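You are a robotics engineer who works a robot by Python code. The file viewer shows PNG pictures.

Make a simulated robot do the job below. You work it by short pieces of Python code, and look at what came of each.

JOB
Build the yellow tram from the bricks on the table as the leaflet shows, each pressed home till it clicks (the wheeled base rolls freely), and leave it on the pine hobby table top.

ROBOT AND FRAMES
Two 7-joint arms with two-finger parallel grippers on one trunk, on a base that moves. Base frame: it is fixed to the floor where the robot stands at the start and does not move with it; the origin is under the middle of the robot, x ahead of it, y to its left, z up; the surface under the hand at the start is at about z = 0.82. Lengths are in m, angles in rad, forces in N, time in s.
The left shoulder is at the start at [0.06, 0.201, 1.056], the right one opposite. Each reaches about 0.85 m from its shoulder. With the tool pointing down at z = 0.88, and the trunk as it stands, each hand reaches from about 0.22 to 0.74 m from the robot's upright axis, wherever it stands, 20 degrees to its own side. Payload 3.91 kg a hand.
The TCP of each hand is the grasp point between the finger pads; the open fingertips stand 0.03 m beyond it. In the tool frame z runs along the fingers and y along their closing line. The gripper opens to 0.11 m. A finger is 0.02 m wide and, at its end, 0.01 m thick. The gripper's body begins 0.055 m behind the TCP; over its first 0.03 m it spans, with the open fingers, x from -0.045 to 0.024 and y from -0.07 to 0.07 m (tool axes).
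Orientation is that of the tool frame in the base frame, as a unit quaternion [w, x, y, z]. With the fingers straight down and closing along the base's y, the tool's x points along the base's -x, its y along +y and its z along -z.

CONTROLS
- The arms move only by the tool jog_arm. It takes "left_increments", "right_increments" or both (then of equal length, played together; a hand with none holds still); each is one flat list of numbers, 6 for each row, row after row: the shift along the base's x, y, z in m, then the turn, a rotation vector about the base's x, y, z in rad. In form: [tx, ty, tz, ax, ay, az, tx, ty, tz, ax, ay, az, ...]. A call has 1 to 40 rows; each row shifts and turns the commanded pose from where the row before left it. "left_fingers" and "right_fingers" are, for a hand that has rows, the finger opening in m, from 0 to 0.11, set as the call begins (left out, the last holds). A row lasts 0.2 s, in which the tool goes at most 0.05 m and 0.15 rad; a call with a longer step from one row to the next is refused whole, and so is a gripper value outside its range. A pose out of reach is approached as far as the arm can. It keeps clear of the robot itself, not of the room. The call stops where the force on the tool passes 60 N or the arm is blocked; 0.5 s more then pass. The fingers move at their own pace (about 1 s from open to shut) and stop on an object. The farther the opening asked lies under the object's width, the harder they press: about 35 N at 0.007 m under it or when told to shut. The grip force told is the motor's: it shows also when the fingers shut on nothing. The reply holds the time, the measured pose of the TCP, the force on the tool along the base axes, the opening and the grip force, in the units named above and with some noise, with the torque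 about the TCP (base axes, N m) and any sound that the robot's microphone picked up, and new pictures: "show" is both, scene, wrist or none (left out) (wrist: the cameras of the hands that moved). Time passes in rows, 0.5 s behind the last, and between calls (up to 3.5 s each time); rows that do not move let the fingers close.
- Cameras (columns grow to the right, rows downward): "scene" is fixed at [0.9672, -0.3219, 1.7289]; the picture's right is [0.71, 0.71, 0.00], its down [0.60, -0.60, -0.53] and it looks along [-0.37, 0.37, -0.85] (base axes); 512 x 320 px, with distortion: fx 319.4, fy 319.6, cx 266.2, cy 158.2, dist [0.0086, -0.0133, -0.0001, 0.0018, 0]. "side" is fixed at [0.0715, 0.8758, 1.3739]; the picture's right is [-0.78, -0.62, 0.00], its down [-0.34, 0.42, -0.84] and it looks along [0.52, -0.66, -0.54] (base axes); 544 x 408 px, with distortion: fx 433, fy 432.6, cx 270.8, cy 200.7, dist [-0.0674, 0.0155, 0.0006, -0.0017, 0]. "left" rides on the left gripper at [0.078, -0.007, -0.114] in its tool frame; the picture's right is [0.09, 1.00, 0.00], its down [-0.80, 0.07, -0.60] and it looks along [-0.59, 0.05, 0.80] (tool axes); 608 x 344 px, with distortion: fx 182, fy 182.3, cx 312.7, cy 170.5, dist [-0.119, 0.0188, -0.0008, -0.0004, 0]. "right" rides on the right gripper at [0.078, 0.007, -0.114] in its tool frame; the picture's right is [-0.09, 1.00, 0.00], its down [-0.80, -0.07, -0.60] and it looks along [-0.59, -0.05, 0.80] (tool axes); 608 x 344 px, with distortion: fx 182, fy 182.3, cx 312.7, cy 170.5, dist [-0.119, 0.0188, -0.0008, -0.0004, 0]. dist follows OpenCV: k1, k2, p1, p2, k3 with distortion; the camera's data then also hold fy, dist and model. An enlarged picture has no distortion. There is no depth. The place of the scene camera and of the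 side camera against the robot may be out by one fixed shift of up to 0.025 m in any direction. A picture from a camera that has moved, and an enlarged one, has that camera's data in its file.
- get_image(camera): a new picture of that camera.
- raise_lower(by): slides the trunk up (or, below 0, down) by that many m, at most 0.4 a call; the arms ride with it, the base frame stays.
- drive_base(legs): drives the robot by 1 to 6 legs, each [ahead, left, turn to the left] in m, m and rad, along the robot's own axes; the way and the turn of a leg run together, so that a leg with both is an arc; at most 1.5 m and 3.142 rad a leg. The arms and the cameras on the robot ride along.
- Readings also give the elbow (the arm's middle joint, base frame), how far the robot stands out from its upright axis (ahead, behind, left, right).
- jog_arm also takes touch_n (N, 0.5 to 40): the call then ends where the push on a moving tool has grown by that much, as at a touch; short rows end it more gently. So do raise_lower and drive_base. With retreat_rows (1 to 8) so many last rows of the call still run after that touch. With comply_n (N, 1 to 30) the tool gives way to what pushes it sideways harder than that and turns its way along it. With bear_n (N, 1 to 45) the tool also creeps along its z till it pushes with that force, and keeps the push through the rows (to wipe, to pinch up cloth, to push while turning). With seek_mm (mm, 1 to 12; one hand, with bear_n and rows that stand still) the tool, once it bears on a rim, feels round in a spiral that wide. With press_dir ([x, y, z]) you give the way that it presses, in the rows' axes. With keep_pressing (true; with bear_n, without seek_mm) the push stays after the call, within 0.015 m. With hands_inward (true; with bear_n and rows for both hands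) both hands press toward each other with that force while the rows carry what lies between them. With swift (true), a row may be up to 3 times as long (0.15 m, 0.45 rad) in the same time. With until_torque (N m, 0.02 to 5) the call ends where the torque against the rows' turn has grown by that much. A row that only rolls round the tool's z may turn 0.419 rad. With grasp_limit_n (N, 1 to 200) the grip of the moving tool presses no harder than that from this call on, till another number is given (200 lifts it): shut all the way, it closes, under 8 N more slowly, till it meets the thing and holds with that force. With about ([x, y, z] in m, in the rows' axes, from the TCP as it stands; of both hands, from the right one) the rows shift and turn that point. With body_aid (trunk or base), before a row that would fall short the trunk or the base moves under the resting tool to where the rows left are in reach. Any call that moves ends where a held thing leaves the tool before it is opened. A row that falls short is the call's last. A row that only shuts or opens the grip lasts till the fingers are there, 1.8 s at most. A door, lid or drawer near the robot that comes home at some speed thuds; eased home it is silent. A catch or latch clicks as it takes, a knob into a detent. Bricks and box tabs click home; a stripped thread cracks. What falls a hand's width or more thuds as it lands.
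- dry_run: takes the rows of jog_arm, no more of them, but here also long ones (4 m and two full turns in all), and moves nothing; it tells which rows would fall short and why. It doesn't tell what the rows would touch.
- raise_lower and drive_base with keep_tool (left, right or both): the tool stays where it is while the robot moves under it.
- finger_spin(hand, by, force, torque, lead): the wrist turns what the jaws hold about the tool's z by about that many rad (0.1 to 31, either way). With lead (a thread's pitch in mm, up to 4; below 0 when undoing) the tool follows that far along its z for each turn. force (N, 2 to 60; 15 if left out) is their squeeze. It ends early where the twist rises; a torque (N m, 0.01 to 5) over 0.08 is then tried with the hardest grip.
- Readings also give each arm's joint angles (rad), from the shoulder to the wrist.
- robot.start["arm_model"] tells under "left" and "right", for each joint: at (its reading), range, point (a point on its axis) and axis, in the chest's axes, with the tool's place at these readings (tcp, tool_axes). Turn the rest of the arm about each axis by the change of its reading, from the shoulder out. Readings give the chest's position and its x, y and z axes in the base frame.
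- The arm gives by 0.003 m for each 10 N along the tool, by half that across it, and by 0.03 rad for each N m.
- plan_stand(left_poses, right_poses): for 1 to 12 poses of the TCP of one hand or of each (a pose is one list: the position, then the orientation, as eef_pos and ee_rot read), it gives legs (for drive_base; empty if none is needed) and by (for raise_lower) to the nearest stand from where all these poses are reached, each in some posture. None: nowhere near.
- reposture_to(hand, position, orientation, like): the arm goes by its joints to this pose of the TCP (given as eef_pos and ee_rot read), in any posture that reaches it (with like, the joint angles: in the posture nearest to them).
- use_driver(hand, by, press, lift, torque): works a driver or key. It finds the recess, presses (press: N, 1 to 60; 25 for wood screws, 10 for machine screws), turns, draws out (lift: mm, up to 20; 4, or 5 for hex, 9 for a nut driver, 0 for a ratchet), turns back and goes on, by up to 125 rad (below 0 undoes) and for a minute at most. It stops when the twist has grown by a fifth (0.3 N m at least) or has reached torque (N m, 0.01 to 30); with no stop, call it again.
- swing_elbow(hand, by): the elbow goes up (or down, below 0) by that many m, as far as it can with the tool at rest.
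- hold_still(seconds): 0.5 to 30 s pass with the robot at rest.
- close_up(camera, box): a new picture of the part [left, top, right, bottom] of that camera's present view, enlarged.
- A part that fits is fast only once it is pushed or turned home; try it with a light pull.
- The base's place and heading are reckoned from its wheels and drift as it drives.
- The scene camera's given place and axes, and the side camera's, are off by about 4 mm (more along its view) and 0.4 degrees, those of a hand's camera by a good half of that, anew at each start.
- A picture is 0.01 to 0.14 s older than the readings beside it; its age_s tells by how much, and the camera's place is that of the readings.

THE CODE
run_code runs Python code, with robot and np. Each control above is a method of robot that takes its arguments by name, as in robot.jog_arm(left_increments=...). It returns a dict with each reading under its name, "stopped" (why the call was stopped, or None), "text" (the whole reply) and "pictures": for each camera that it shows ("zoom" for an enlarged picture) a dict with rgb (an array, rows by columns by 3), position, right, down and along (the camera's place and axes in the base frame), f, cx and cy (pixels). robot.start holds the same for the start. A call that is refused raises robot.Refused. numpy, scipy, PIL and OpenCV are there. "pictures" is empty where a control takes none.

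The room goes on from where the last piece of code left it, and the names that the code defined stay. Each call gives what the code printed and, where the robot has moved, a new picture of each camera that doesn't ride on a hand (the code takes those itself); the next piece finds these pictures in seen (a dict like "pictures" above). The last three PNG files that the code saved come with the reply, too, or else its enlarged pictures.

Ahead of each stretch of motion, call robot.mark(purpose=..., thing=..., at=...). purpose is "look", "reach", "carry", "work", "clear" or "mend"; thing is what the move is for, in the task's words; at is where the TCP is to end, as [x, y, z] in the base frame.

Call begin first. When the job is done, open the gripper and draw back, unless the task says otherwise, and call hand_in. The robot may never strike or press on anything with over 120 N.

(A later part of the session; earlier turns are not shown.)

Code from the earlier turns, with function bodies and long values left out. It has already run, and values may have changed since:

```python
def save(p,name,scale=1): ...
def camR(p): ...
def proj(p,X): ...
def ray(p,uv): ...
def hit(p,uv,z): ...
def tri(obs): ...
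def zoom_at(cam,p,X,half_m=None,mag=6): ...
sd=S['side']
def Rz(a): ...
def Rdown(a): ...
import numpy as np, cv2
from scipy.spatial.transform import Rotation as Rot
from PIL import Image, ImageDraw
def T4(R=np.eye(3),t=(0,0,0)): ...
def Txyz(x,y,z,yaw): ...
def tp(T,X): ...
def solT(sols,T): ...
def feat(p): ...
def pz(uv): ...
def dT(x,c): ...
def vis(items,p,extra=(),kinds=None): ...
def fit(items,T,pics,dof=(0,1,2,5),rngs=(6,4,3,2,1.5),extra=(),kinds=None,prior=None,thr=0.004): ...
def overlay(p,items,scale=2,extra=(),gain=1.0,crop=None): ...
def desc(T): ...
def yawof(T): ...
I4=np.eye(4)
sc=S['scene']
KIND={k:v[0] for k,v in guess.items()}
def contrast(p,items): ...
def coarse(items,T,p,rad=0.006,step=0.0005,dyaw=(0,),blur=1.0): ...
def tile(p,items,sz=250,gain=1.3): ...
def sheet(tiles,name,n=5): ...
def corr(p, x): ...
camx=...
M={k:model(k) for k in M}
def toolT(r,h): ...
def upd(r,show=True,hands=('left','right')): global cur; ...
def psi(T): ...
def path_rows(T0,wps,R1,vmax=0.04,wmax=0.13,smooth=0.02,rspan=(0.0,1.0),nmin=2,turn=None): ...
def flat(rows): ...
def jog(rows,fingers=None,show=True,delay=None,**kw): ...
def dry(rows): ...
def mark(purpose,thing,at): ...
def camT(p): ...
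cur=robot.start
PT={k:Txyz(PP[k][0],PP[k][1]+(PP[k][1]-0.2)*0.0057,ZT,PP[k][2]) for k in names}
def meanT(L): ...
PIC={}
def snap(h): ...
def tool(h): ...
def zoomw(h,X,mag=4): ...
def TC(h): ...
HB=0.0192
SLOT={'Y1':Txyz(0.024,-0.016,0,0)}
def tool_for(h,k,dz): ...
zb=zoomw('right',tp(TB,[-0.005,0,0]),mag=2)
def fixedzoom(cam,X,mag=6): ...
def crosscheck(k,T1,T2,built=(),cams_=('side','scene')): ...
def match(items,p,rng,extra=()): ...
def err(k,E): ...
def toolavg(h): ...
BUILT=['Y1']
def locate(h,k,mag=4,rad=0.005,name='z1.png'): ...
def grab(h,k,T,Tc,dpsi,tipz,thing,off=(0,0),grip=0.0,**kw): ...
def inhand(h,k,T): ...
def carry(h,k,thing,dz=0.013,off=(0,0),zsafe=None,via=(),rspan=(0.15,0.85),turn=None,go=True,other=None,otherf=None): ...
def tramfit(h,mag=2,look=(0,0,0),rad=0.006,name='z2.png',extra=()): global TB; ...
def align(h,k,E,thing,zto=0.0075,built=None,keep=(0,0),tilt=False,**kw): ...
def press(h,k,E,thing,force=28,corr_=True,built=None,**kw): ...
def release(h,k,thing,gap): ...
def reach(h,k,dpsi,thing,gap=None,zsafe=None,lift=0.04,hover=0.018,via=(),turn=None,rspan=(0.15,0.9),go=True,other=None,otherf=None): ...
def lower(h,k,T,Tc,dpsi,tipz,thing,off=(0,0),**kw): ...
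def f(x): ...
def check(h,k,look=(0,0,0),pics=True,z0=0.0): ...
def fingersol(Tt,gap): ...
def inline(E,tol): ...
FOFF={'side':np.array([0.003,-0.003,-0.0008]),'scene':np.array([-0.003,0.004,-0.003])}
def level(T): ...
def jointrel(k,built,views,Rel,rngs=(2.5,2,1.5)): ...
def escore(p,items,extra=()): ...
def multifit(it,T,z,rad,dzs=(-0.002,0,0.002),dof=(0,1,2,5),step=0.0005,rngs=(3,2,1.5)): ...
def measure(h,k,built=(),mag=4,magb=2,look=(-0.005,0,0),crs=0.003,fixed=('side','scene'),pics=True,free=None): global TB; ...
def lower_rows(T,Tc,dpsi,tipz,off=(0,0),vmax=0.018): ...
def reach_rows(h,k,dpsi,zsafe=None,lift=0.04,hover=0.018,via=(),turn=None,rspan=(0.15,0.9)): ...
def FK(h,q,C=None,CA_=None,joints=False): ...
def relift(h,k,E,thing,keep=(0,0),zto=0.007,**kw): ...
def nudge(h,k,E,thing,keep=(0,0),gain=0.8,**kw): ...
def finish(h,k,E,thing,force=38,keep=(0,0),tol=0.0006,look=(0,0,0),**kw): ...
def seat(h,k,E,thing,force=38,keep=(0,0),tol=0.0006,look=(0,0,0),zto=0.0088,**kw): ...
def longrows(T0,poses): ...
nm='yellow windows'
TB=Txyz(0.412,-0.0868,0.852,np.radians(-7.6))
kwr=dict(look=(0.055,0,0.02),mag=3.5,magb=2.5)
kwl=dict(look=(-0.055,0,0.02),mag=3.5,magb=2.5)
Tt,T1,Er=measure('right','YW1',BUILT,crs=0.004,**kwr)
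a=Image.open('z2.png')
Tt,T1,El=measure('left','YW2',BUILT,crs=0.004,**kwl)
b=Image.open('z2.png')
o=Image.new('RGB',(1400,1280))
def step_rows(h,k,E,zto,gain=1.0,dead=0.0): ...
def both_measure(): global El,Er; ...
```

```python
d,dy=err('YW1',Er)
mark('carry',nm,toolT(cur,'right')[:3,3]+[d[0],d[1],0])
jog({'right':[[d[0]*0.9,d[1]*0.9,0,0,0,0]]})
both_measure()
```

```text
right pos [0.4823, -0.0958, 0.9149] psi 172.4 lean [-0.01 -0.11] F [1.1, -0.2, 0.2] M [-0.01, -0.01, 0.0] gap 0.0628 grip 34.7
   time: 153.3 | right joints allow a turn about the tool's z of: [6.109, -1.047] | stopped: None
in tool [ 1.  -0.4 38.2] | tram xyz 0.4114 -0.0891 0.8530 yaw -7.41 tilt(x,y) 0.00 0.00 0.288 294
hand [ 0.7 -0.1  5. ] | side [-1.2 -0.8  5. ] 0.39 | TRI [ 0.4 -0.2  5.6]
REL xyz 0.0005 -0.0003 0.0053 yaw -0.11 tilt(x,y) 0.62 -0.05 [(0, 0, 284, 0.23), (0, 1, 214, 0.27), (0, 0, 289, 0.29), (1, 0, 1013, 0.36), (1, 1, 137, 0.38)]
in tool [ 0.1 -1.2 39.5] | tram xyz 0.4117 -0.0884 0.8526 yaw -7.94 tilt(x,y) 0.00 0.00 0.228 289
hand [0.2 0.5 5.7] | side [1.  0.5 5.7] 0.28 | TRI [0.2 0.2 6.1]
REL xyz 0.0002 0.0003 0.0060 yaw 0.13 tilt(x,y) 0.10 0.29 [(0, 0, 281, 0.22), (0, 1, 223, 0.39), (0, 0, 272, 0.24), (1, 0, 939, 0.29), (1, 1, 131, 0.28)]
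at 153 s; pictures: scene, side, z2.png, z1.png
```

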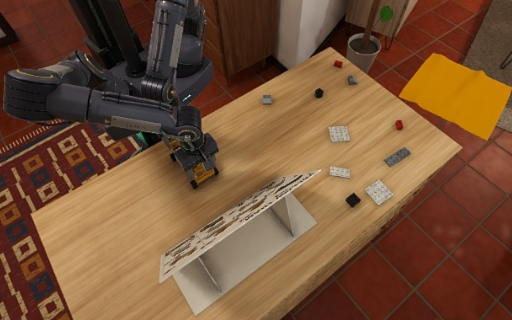

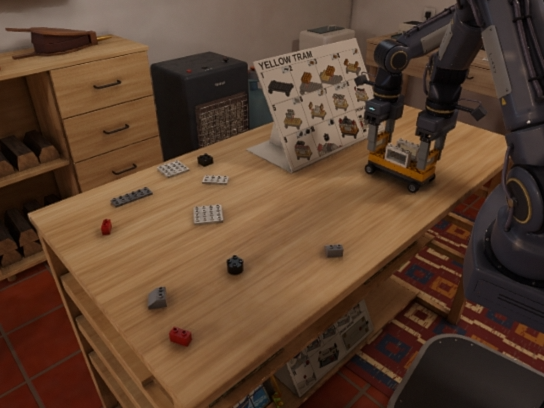

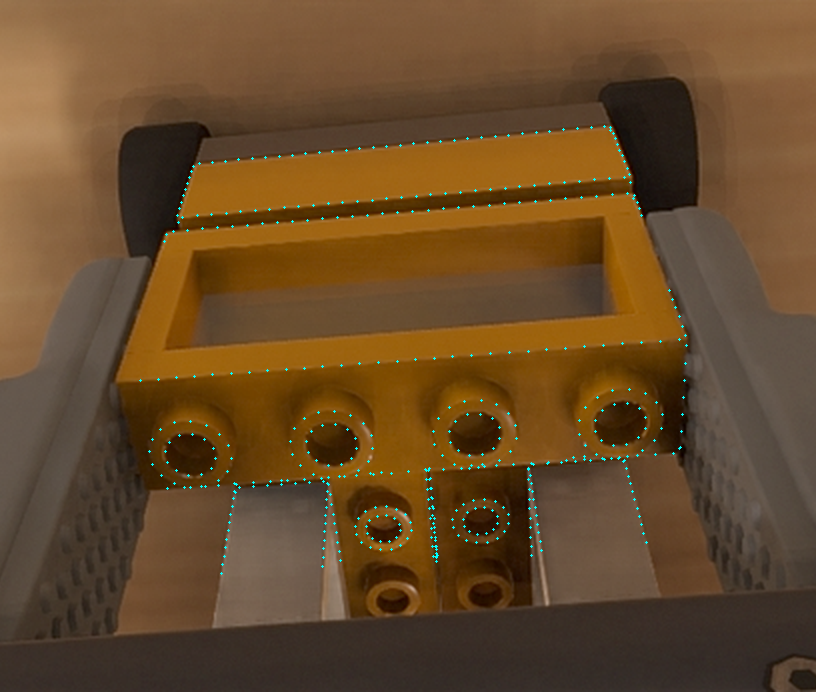

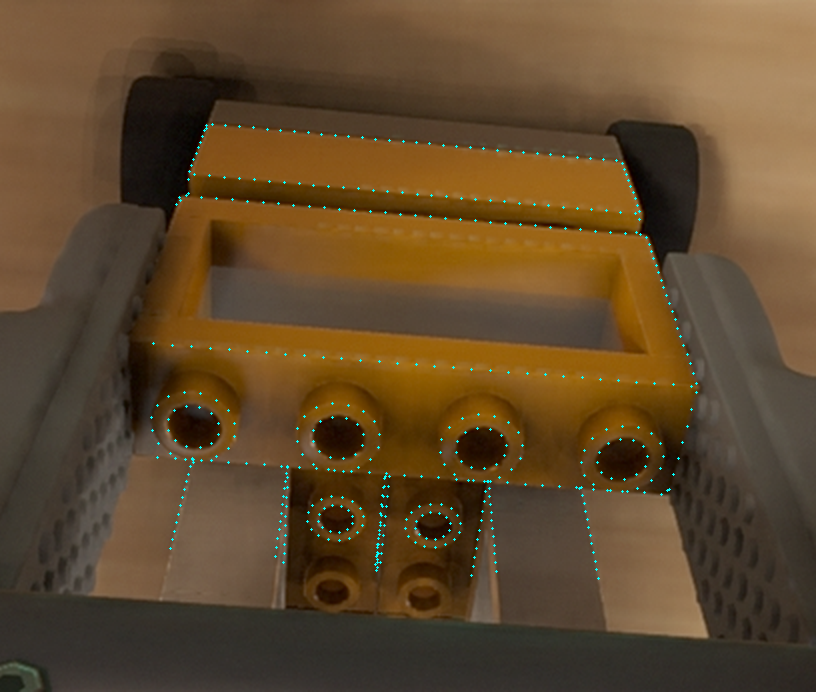

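```python
mark('work',nm,toolT(cur,'left')[:3,3]+[0,0,-El[2,3]])
jog({'right':[[0,0,-0.0015,0,0,0]]*16,'left':[[0,0,-0.0018,0,0,0]]*16},touch_n=35)
both_measure()
save(fixedzoom('side',TB[:3,3]+[0,0,0.03]),'z3.png',2)
```

```text
right pos [0.4832, -0.0956, 0.9145] psi 172.5 lean [0.13 0.22] F [-0.3, -0.3, 4.8] M [0.05, 0.01, 0.02] gap 0.0628 grip 34.8
left pos [0.3404, -0.0768, 0.911] psi -7.6 lean [ 0.46 -0.03] F [0.2, -1.7, 0.2] M [0.0, 0.03, 0.02] gap 0.0626 grip 34.6
   time: 156.2 | left joints allow a turn about the tool's z of: [4.538, -3.142] | right joints allow a turn about the tool's z of: [6.109, -1.047] | heard: click | stopped in row 12 (right hand): the force on the tool changed by as much as was asked; the commanded pose now lies on the row's line, as far along as the tool got | stopped: stopped in row 12 (right hand): the force on the tool changed by as much as was asked; the commanded pose now lies on the row's line, as far along as the tool got
in tool [ 1.  -0.3 38.2] | tram xyz 0.4128 -0.0892 0.8535 yaw -7.43 tilt(x,y) 0.00 0.00 0.218 296
hand [ 0.5 -0.6  3.8] | side [-0.8 -1.6  3.8] 0.32 | TRI [ 0.5 -0.9  4.3]
REL xyz 0.0005 -0.0008 0.0042 yaw 0.02 tilt(x,y) 0.28 0.38 [(0, 0, 289, 0.24), (0, 1, 209, 0.31), (0, 0, 287, 0.21), (1, 0, 1004, 0.33), (1, 1, 137, 0.3)]
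in tool [-0.2 -1.3 39.4] | tram xyz 0.4103 -0.0892 0.8530 yaw -7.97 tilt(x,y) 0.00 0.00 0.252 307
hand [ 0.2  0.4 -0.2] | side [ 0.8  0.5 -0.2] 0.25 | TRI [0.2 0.2 0.1]
REL xyz 0.0002 0.0003 0.0000 yaw -0.09 tilt(x,y) -0.42 -0.27 [(0, 0, 313, 0.32), (0, 1, 215, 0.34), (0, 0, 302, 0.28), (1, 0, 924, 0.31), (1, 1, 124, 0.34)]
at 156 s; pictures: scene, side, z2.png, z1.png, z3.png
```

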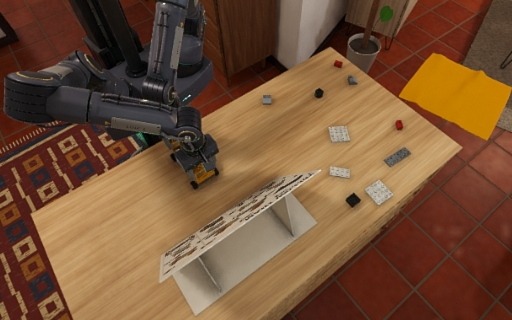

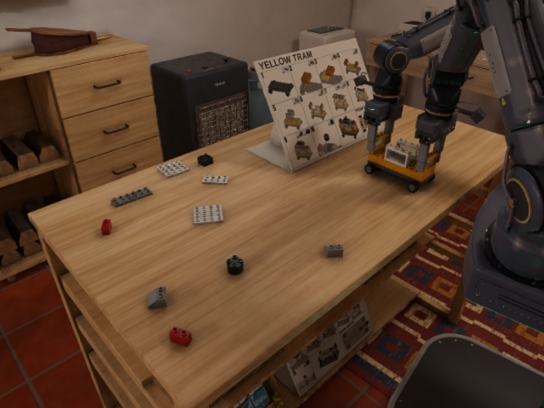

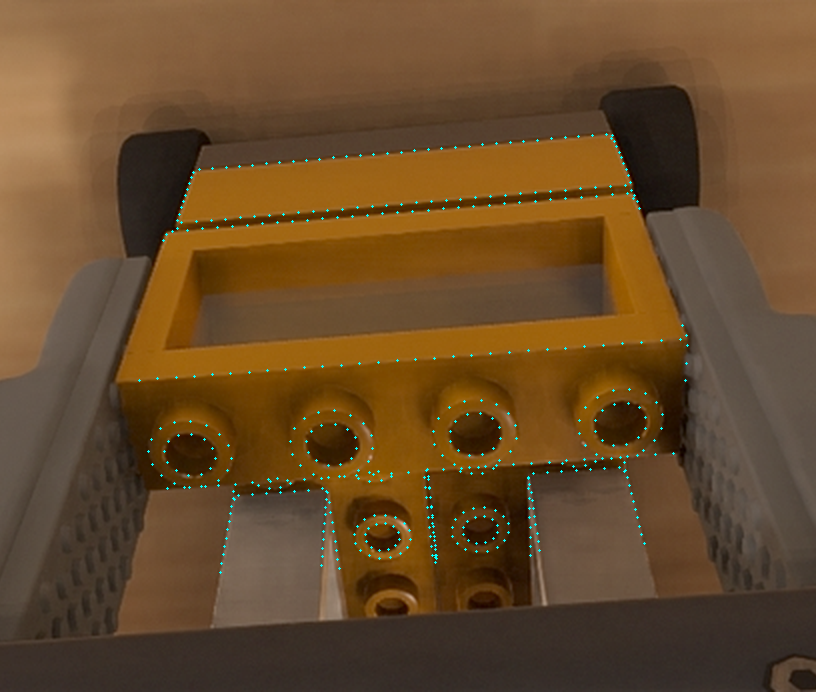

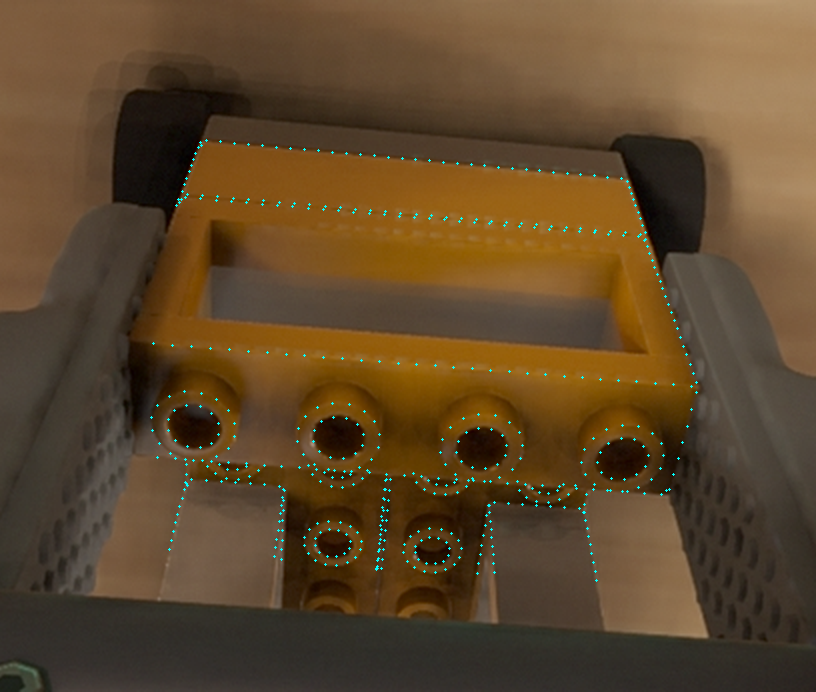

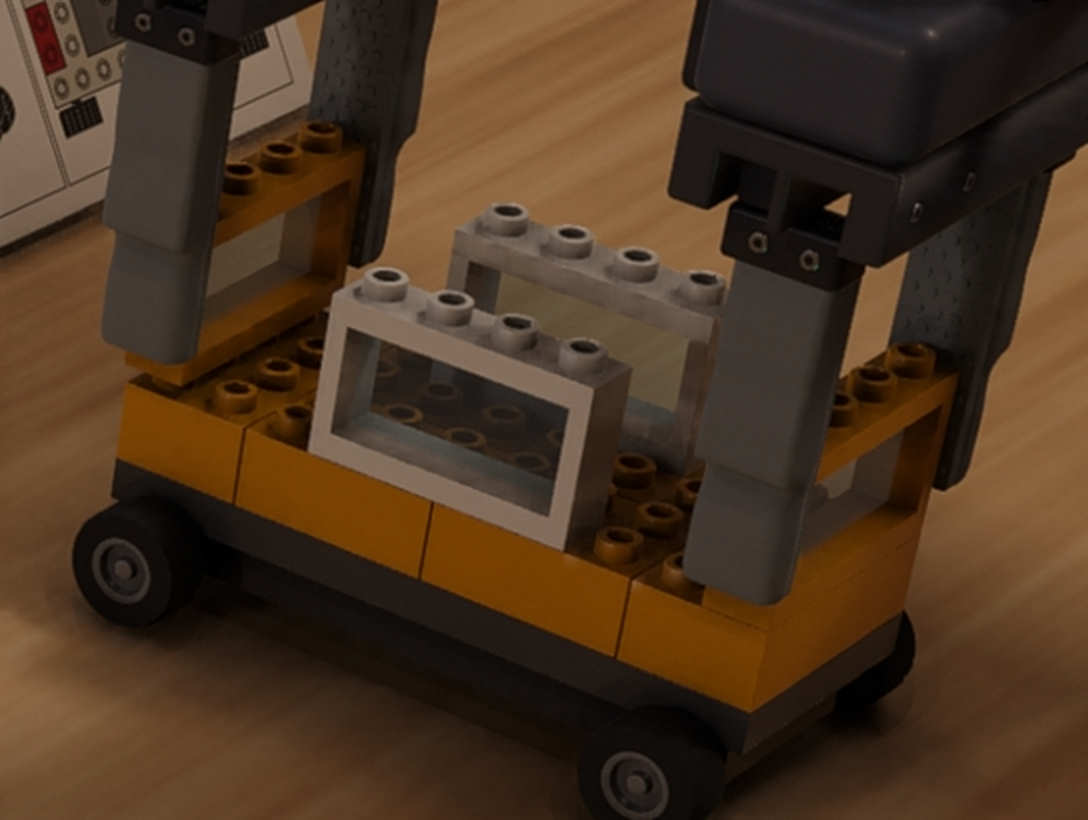

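```python
BUILT.append('YW2')
d,dy=err('YW1',Er)
mark('work',nm,toolT(cur,'right')[:3,3]+d)
jog({'right':[[d[0]*0.7,d[1]*0.7,0,0,0,0]]*2+[[0]*6]+[[0,0,-0.002,0,0,0]]*10},touch_n=32)
_,_,Er=measure('right','YW1',BUILT,**kwr)
print(cur['left_wrist_force'],cur['left_ft_torque'])
```

```text
right pos [0.4833, -0.098, 0.9091] psi 172.4 lean [ 0. -0.] F [1.1, 0.2, 0.8] M [0.04, -0.09, -0.08] gap 0.0628 grip 34.7
   time: 159.5 | right joints allow a turn about the tool's z of: [6.109, -1.047] | heard: click | stopped in row 13 (right hand): the force on the tool changed by as much as was asked; the commanded pose now lies on the row's line, as far along as the tool got | stopped: stopped in row 13 (right hand): the force on the tool changed by as much as was asked; the commanded pose now lies on the row's line, as far along as the tool got
in tool [ 0.9 -0.2 38.2] | tram xyz 0.4124 -0.0886 0.8532 yaw -7.66 tilt(x,y) 0.00 0.00 0.229 302
hand [-0.3  0.5 -0.5] | side [-1.5 -0.7 -0.5] 0.35 | TRI [-0.3  0.   0.1]
REL xyz -0.0001 0.0001 -0.0000 yaw 0.15 tilt(x,y) 0.12 -0.18 [(0, 0, 308, 0.29), (0, 1, 211, 0.33), (0, 0, 298, 0.26), (1, 0, 995, 0.31), (1, 1, 129, 0.32)]
[-0.8, -1.2, 0.3] [0.01, 0.09, -0.03]
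at 160 s; pictures: scene, side, z1.png, z2.png
```

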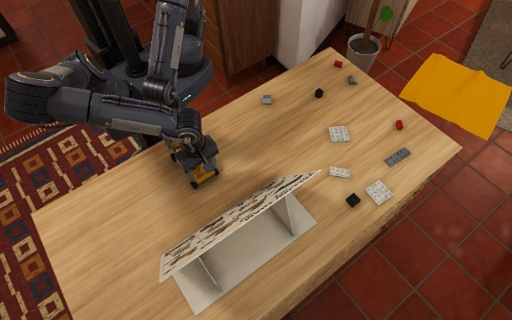

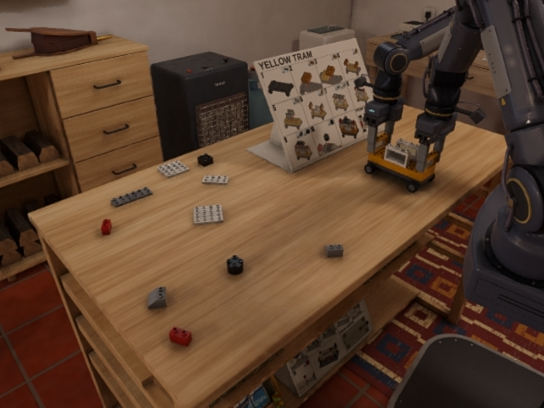

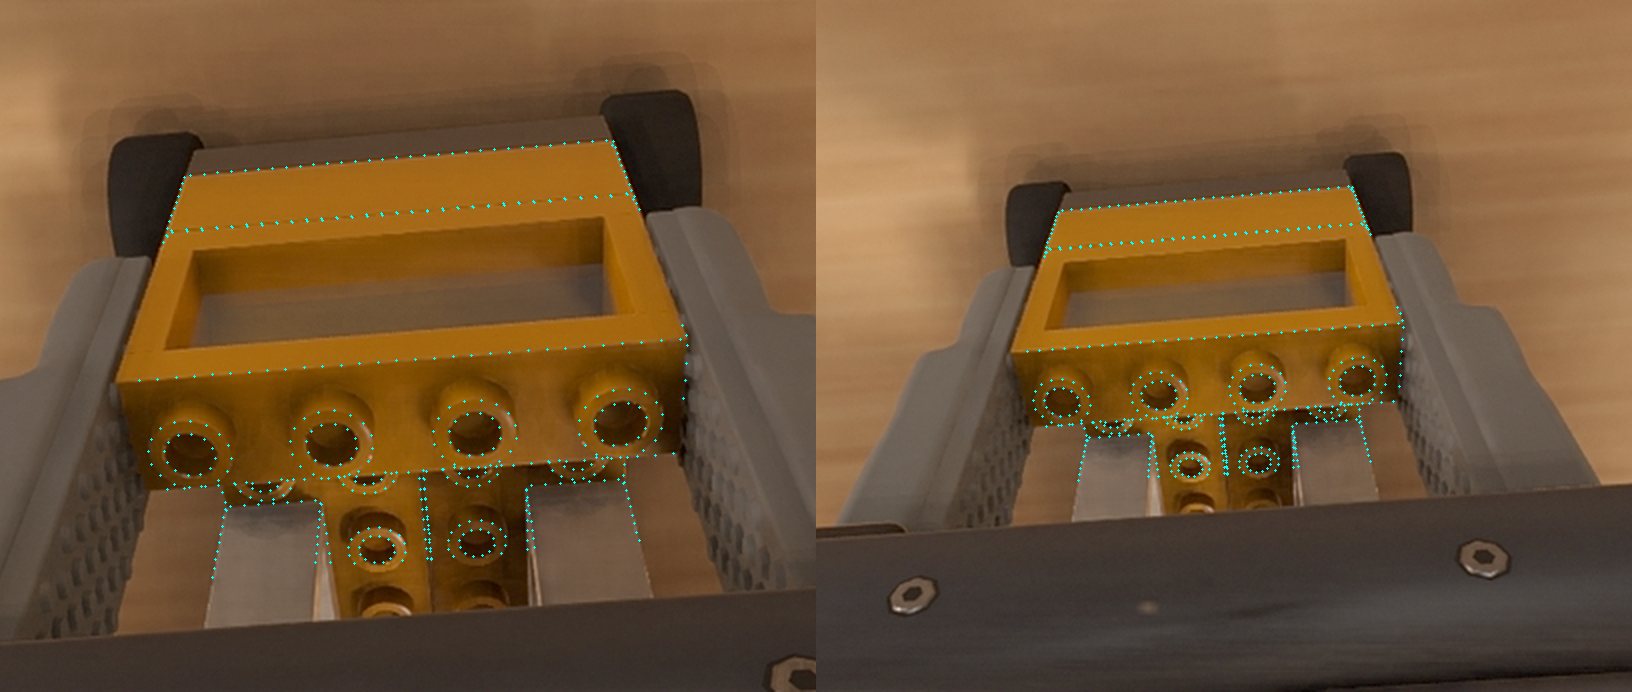

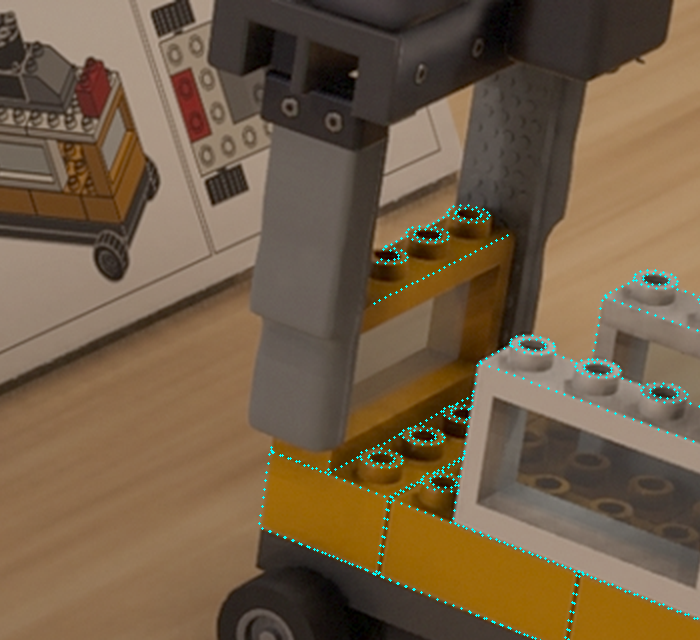

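```python
BUILT.append('YW1')
sdc=corr(sd,camx['side']); scc=corr(sc,camx['scene'])
zb_=corr(zb,camx['side'])
zs2=corr(robot.close_up(camera='scene',box=[110,105,195,158])['pictures']['zoom'],camx['scene'])
for s_ in [(648,547),(710,540),(774,559)]:
    print('screw',s_,tri([(zb_,pz(s_)),(zs2,pz((364,568)))]))
print('cabinet leg',hit(scc,[(228,86)],0),'wall corner',hit(scc,[(285,72)],0),'pot',hit(scc,[(362,75)],0))
def to_robot(P,stand):
    X,Y,hd,up=stand; v=Rz(-hd)@(np.array(P)-[X,Y,0]); return v+[0.003,0,-up]
def emulate(stand,seq):
    T0=toolT(cur,'left'); poses=[(T0[:3,3]+[0,0,0.05],np.degrees(psi(T0)))]+[(to_robot(P,stand),a-np.degrees(stand[2])) for P,a in seq]
    rows=longrows(T0,poses); Tr=toolT(cur,'right'); rr=longrows(Tr,[(Tr[:3,3]+[0,-0.1,0.08],172)])
    return dry({'left':rows,'right':rr})
stand=(0.10,0.12,np.radians(-45),0.07)
tram=lambda x,z:(tuple(tp(TB,[x,0,z])),-7.7)
for name,a,zg in [('PA',-41.4,0.851),('PB',-12.4,0.851),('PM',-56.6,0.851),('G',77.5,0.851),('R2',47.7,0.857),('R1',-71.4,0.857),('R1',108.6,0.857),('K',-8.5,0.857)]:
    x,y=PT[name][:2,3]
    print(name,emulate(stand,[((0.5,0.15,1.0),-8),((x,y,0.93),a),((x,y,zg),a),((x,y,0.99),a),tram(-0.072,0.14),tram(-0.072,0.09),tram(0.072,0.09)]))
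```

```text
screw (648, 547) (array([ 0.35930714, -0.13743488,  0.98545395]), [np.float64(0.06399818666818012), np.float64(0.06399818666818012)])
screw (710, 540) (array([ 0.35705893, -0.13727418,  0.99337254]), [np.float64(0.0653272503441138), np.float64(0.06532725034411375)])
screw (774, 559) (array([ 0.35515734, -0.13835891,  1.00087003]), [np.float64(0.06595593360671803), np.float64(0.06595593360671803)])
cabinet leg [[-4.41662159e-01  7.15891474e-01 -2.22044605e-16]] wall corner [[-0.23918947  1.11971044  0.        ]] pot [[1.99960812e-01 1.50498887e+00 2.22044605e-16]]
PA every row is in reach
PB every row is in reach
PM every row is in reach
G every row is in reach
R2 every row is in reach
R1 left hand would fall short: row 6, 7, 8 (row 6: the arm would meet the robot's body; short by 0.386 m and 0.611 rad; another posture of the arm reaches the last pose; with body_aid the robot looks for a place from which the rows are in reach)
R1 left hand would fall short: row 6, 7, 8 (row 6: the arm would meet the robot's body; short by 0.425 m and 1.222 rad; another posture of the arm reaches the last pose; with body_aid the robot looks for a place from which the rows are in reach)
K every row is in reach
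at 160 s; pictures: scene, side, 678_zoom.png
```

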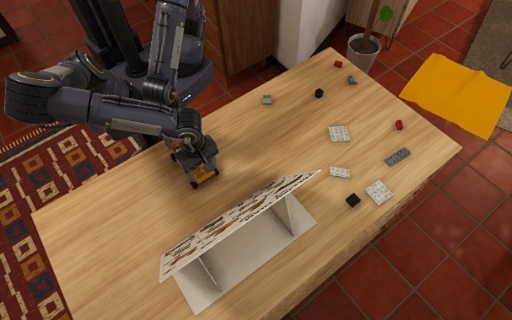

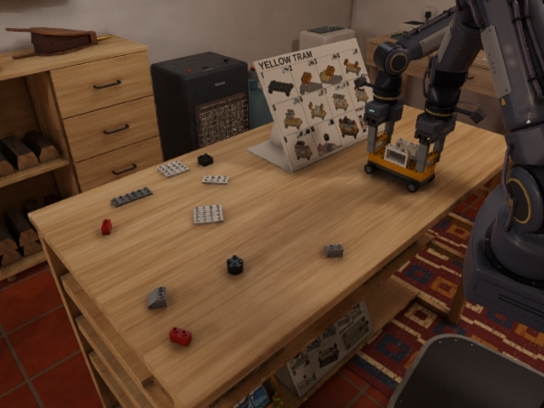

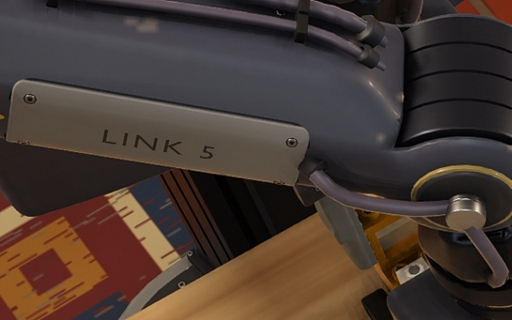

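```python
zside=corr(robot.close_up(camera='side',box=[344,200,544,408])['pictures']['zoom'],camx['side'])
for s_ in [(648,547),(710,540),(774,559)]:
    X,e=tri([(zside,pz(s_)),(zs2,pz((364,568)))]); print('screw',s_,np.round(X,3),np.round(e,4))
for zz in (0.2,0.25,0.3):
    print(zz,'outline',np.round(hit(zside,pz([(445,815),(500,690),(560,580),(610,530),(670,515),(750,525),(1085,690)]),zz)[:,:2],3).tolist())
    print('   scene',np.round(hit(zs2,pz([(255,630),(300,555),(380,503),(790,232),(900,208),(990,215)]),zz)[:,:2],3).tolist())
for zz in (0.08,0.12): print('shelf',np.round(hit(zside,pz([(558,358),(100,790)]),zz),3).tolist())
x,y=PT['R1'][:2,3]
print(emulate(stand,[((0.55,0.15,1.0),-8),((0.62,0.45,0.98),-40),((x,y,0.93),-71.4),((x,y,0.857),-71.4),((x,y,0.99),-71.4),((0.62,0.45,1.0),-50),((0.6,0.15,1.0),-25),tram(-0.072,0.14),tram(-0.072,0.09)]))
im=Image.fromarray(np.clip(255*(zside['rgb']/255.)**0.6,0,255).astype(np.uint8)).resize((1088,820)); im.save('z1.png')
```

```text
screw (648, 547) [ 0.095 -0.072  0.482] [0.1233 0.1233]
screw (710, 540) [ 0.075 -0.085  0.48 ] [0.1028 0.1028]
screw (774, 559) [ 0.046 -0.094  0.464] [0.0855 0.0855]
0.2 outline [[0.236, 0.128], [0.248, 0.003], [0.253, -0.129], [0.239, -0.208], [0.204, -0.257], [0.144, -0.291], [-0.12, -0.292]]
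   scene [[-0.261, -0.154], [-0.282, -0.116], [-0.28, -0.072], [-0.272, 0.165], [-0.245, 0.214], [-0.209, 0.243]]
0.25 outline [[0.229, 0.16], [0.241, 0.04], [0.245, -0.086], [0.232, -0.161], [0.198, -0.209], [0.141, -0.241], [-0.112, -0.242]]
   scene [[-0.222, -0.159], [-0.242, -0.122], [-0.24, -0.08], [-0.232, 0.15], [-0.206, 0.197], [-0.171, 0.225]]
0.3 outline [[0.222, 0.192], [0.233, 0.078], [0.237, -0.043], [0.224, -0.115], [0.192, -0.16], [0.137, -0.191], [-0.104, -0.192]]
   scene [[-0.182, -0.164], [-0.202, -0.128], [-0.2, -0.087], [-0.192, 0.135], [-0.167, 0.18], [-0.133, 0.207]]
shelf [[0.39, -0.51, 0.08], [0.49, 0.211, 0.08]]
shelf [[0.38, -0.467, 0.12], [0.477, 0.232, 0.12]]
every row is in reach
at 160 s; pictures: scene, side, z1.png
```

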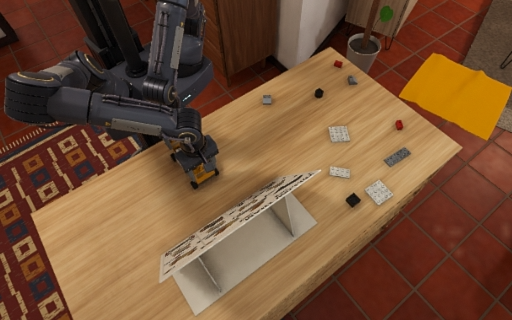

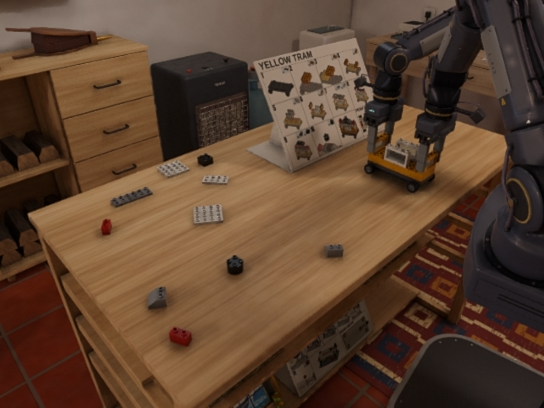

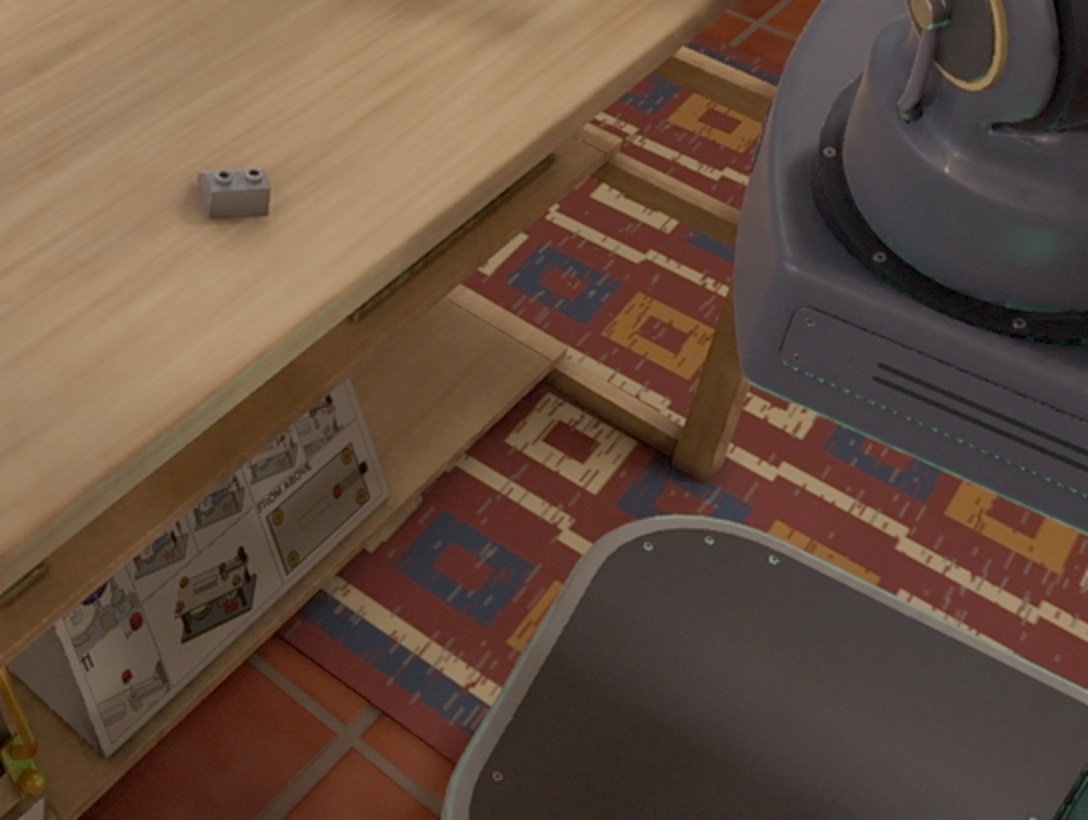

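```python
stand=(0.087,0.14,np.radians(-50),0.07)
x,y=PT['R1'][:2,3]
t1=emulate(stand,[((0.55,0.15,1.0),-8),((0.62,0.45,0.98),-40),((x,y,0.93),-71.4),((x,y,0.857),-71.4),((x,y,0.99),-71.4),((0.62,0.45,1.0),-50),((0.6,0.15,1.0),-25),tram(-0.072,0.14),tram(-0.072,0.09)]); print(t1)
ok=t1.startswith('every')
for name,a in [('PB',-12.4),('G',77.5)]:
    x,y=PT[name][:2,3]; t=emulate(stand,[((0.5,0.15,1.0),-8),((x,y,0.93),a),((x,y,0.848),a),((x,y,0.95),a),tram(-0.072,0.14),tram(0.072,0.09)]); print(name,t); ok&=t.startswith('every')
if ok:
    mark('clear',nm,toolT(cur,'left')[:3,3]+[0,0,0.07])
    jog({'left':np.zeros(6),'right':np.zeros(6)},{'left':0.084,'right':0.084})
    upd(robot.raise_lower(by=0.07))
    print(cur['chest position'],cur['trunk travel left (down, up)'])
    save(fixedzoom('side',TB[:3,3]+[0,0,0.03]),'z1.png',2)
```

```text
every row is in reach
PB every row is in reach
G every row is in reach
left pos [0.3398, -0.0755, 0.9111] psi -7.6 lean [ 0.45 -0.14] F [0.1, -0.6, -0.1] M [0.03, -0.03, 0.02] gap 0.0838 grip 0.0
right pos [0.4821, -0.0969, 0.9091] psi 172.3 lean [-0.36 -0.21] F [-0.8, 0.1, 0.9] M [-0.01, 0.02, -0.02] gap 0.0838 grip 0.0
   time: 160.5 | left joints allow a turn about the tool's z of: [4.538, -3.142] | right joints allow a turn about the tool's z of: [6.109, -1.047] | stopped: None
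left pos [0.3421, -0.0752, 0.9817] psi -7.6 lean [ 0.45 -0.14] F [0.4, -0.6, 0.6] M [0.0, -0.02, -0.02] gap 0.0838 grip 0.1
right pos [0.4842, -0.0966, 0.9782] psi 172.3 lean [-0.36 -0.21] F [0.8, 0.5, -0.5] M [-0.01, -0.02, -0.02] gap 0.0838 grip 0.1
   time: 161.9 | stopped: None
[0.003, 0.0143, 1.1288] [-0.571, 0.019]
at 162 s; pictures: scene, side, z1.png
```

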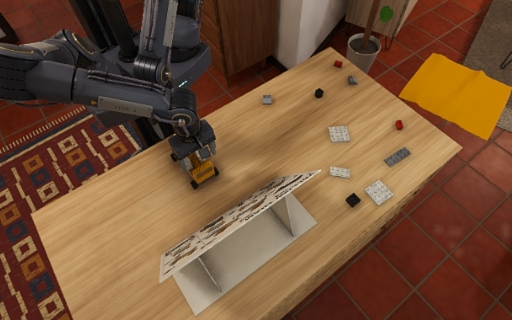

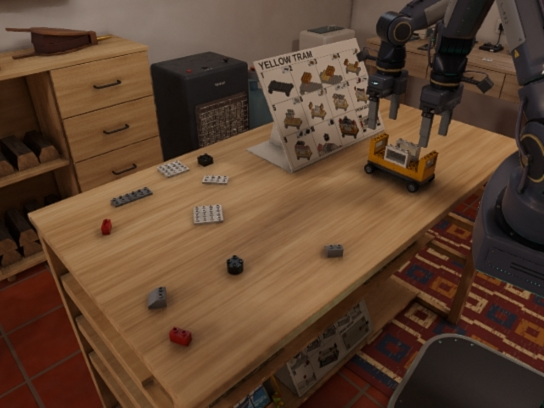

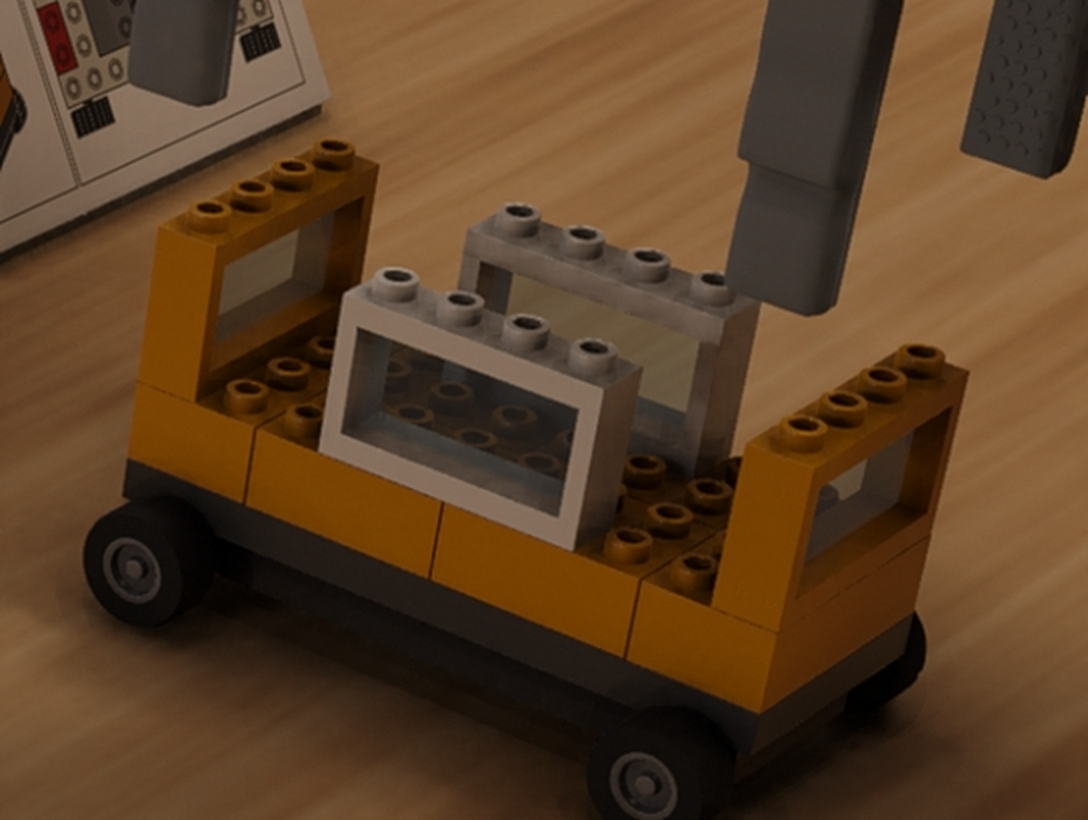

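```python
zf=fixedzoom('side',TB[:3,3]+[0,0,0.03]); it=[(M['base'],I4)]+[(M[KIND[b]],SLOT[b]) for b in BUILT]
A=T4(t=FOFF['side'])@TB; A,s=multifit(it,A,zf,0.005,dzs=(0,),dof=(0,1,5)); print(desc(A),s)
for uv in [(132,567),(644,785)]:
    v=np.linalg.inv(A)[:3,:3]@ray(zf,pz(uv))[0]; o=tp(np.linalg.inv(A),zf['position']); t=(0.046-o[1])/v[1]; print('hub',np.round((o+t*v)*1e3,1))
X0=np.array(cur['robot x, y, heading']); th=stand[2]-X0[2]; dv=np.array([stand[0]-X0[0],stand[1]-X0[1],0])
leg=Rz(-X0[2]-th/2)@dv/(np.sin(th/2)/(th/2)); leg=[float(leg[0]),float(leg[1]),float(th)]; print(leg)
mark('reach','white 4x4 plate',[PT['PA'][0,3],PT['PA'][1,3],0.88])
upd(robot.drive_base(legs=[leg]))
print(cur['robot x, y, heading'],cur['chest position'],cur['stands out'])
```

```text
xyz 0.4140 -0.0890 0.8522 yaw -7.82 tilt(x,y) 0.00 0.00 {'n': 1663, 'med': 0.312, 'sd': array([0.016, 0.025, 0.036]), 'score': 0.2986162602901459}
hub [ 65.   46.  -17.3]
hub [-64.8  46.  -17.8]
[0.018001908290960336, 0.16746572195716003, -0.8746646259971648]
left pos [0.237, -0.1715, 0.981] psi -58.8 lean [ 0.23 -0.52] F [0.4, -0.3, -0.2] M [0.02, -0.03, -0.01] gap 0.0838 grip 0.0
right pos [0.3105, -0.2944, 0.9786] psi 121.2 lean [-0.16 -0.04] F [0.1, -0.3, 0.0] M [0.01, 0.0, 0.01] gap 0.0838 grip 0.0
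   time: 164.6 | stopped: None
[0.0852, 0.139, -0.892] [0.0864, 0.1498, 1.1292] [0.583, 0.288, 0.305, 0.398]
at 165 s; pictures: scene, side, 698_zoom.png
```

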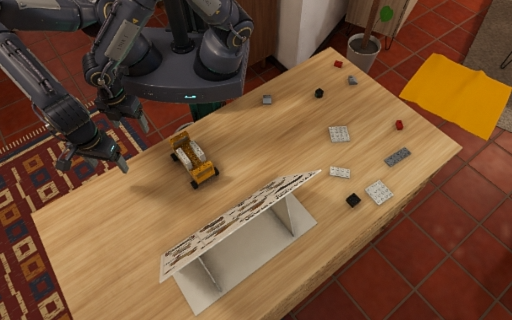

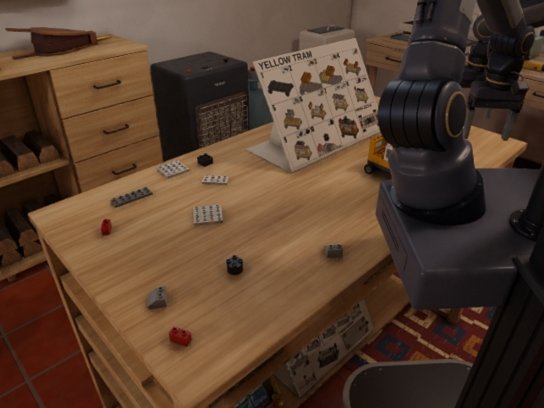

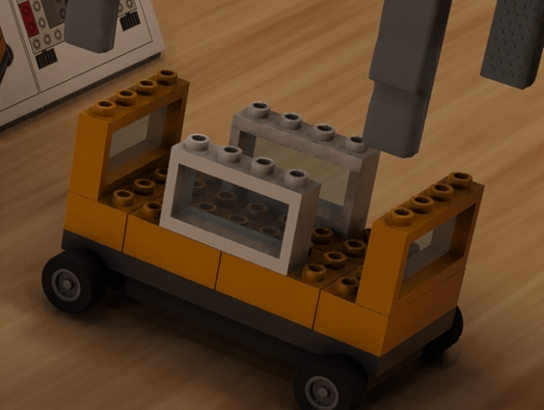

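```python
p,Tl=snap('left'); p2,Tr=snap('right')
Image.fromarray(np.vstack([p['rgb'],p2['rgb']])).resize((1216,1376),Image.LANCZOS).save('z1.png')
TB=Txyz(0.4122,-0.0885,0.852,np.radians(-7.7))
print(proj(p,TB[:3,3]),proj(p2,TB[:3,3]))
it=[(M['base'],I4)]+[(M[KIND[b]],SLOT[b]) for b in BUILT]
zb=zoomw('left',tp(TB,[0,0,0.03]),mag=2.5)
T1=coarse(it,TB,zb,0.015,0.001,(-1,0,1)); T1,s=multifit(it,T1,zb,0.002); print(desc(T1),s)
overlay(zb,[(a,T1@b) for a,b in it]).save('z2.png')
```

```text
[437.17501464 135.43438372] [213.82243299 187.74898143]
xyz 0.4055 -0.0953 0.8527 yaw -9.64 tilt(x,y) 0.00 0.00 {'n': 1786, 'med': 0.341, 'sd': array([0.066, 0.019, 0.071, 0.035]), 'score': 0.30601146817207336}
at 165 s; pictures: z1.png, z2.png
```

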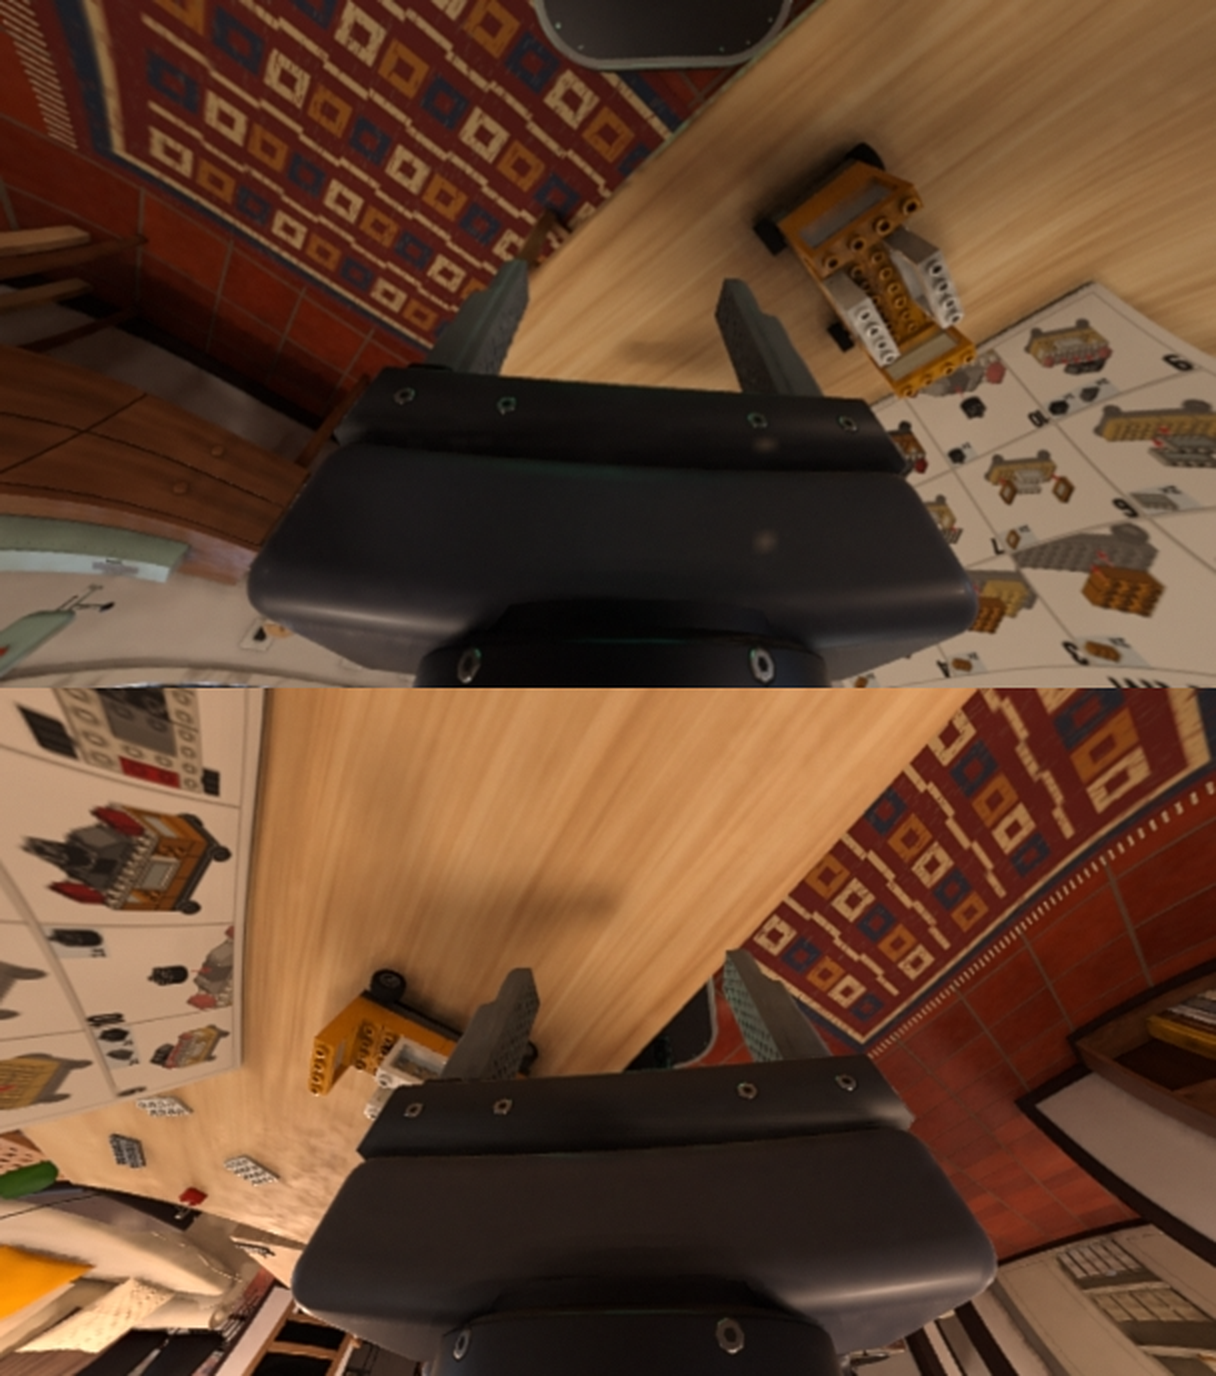

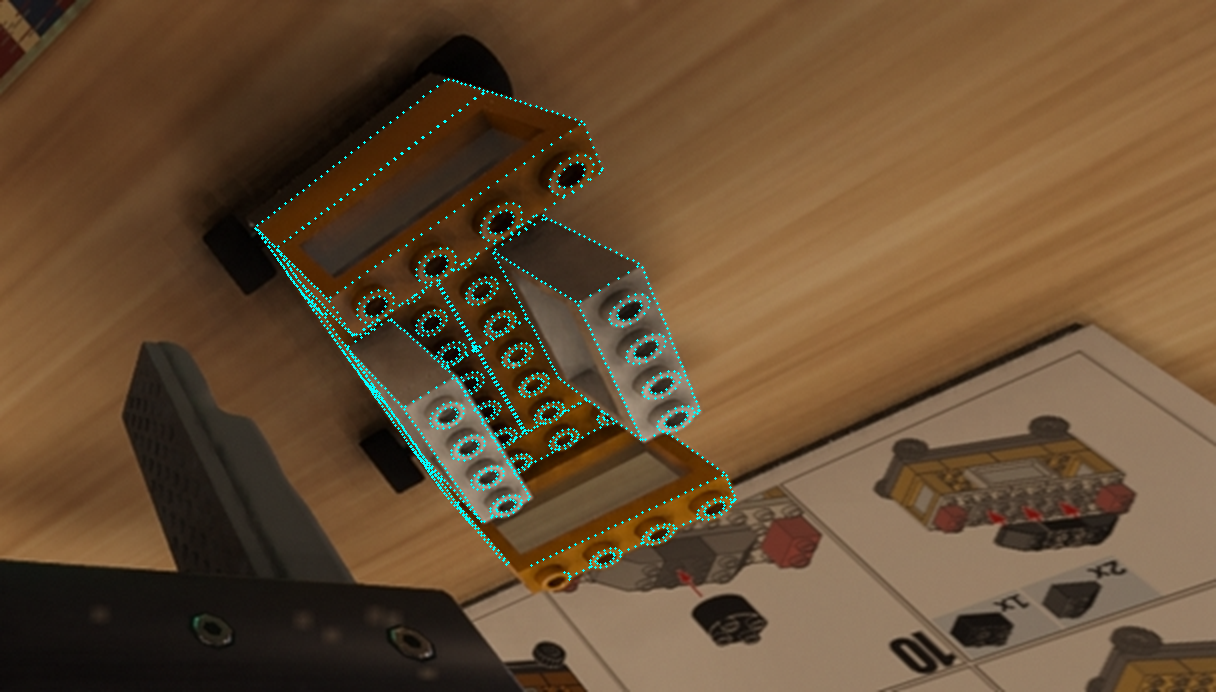

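```python
TBold=Txyz(0.4115,-0.0885,T1[2,3],np.radians(-7.9)); W=level(T1)@np.linalg.inv(TBold); print(desc(W),np.round(tp(np.linalg.inv(W),[0.0852,0.139,0]),4))
PT0={k:v.copy() for k,v in PT.items()}; PT={k:W@v for k,v in PT0.items()}; TB=level(T1)
def moved(p,W):
    q=dict(p); q['position']=tp(W,p['position']); q['right'],q['down'],q['along']=camR(p)@W[:3,:3].T; return q
FOFF['right']=np.zeros(3); FOFF['left']=np.zeros(3)
def fixedzoom(cam,X,mag=6):
    if cam in('left','right'):
        z=zoomw(cam,X,mag=5); o='left' if cam=='right' else 'right'; z['occ']=z['occ'][:5]+fingersol(toolT(cur,o),cur[o+'_finger_gap']); return z
    p0={'side':sd,'scene':sc}[cam]; z=moved(corr(zoom_at(cam,moved(corr(p0,camx[cam]),W),X,mag=mag),camx[cam]),W)
    z['occ']=[s for h in('left','right') for s in fingersol(toolT(cur,h),cur[h+'_finger_gap'])]; return z
ZR=HB*3
SLOT.update({'PA':Txyz(0.048,0,ZR,0),'PM':Txyz(0,0,ZR,np.pi/2),'PB':Txyz(-0.048,0,ZR,0)})
# right hand: overlooking pose
yw=yawof(TB); Rw=Rz(yw)@Rot.from_rotvec([np.radians(27),0,0]).as_matrix()@Rdown(np.pi/2); print(Rw[:,2])
camw=tp(TB,[0.0,-0.275,0.245]); pw=camw-Rw@np.array([0.078,0.007,-0.114]); print(pw,pw+Rw[:,2]*0.03)
pc=dict(PIC['right']); Tcw=T4(Rw,pw)@TC('right'); pc['position']=Tcw[:3,3]; pc['right'],pc['down'],pc['along']=Tcw[:3,:3].T
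print(np.round(proj(pc,tp(TB,[[0,0,0],[0.08,0,0.06],[-0.08,0,0.06],[0,0,0.11]]))))
rr=path_rows(toolavg('right'),[pw],Rw); rr=np.vstack([np.zeros((2,6)),rr])
nm='first white 4x4 plate'
res_=reach('left','PA',0,nm,zsafe=0.985,via=[[0.40,-0.06,0.985],[0.58,0.15,0.96]],hover=0.02,other={'right':rr},go=False)
```

```text
xyz -0.0031 0.0056 -0.0000 yaw -1.74 tilt(x,y) 0.00 0.00 [0.0842 0.136  0.    ]
[ 0.07600575  0.44758295 -0.89100652]
[ 0.38669512 -0.24809191  1.03157204] [ 0.38897529 -0.23466442  1.00484184]
[[320. 121.]
 [278. 150.]
 [366. 143.]
 [324. 171.]]
21 rows [0.6787 0.3363 0.8809] every row is in reach
at 165 s; pictures: scene, side
```

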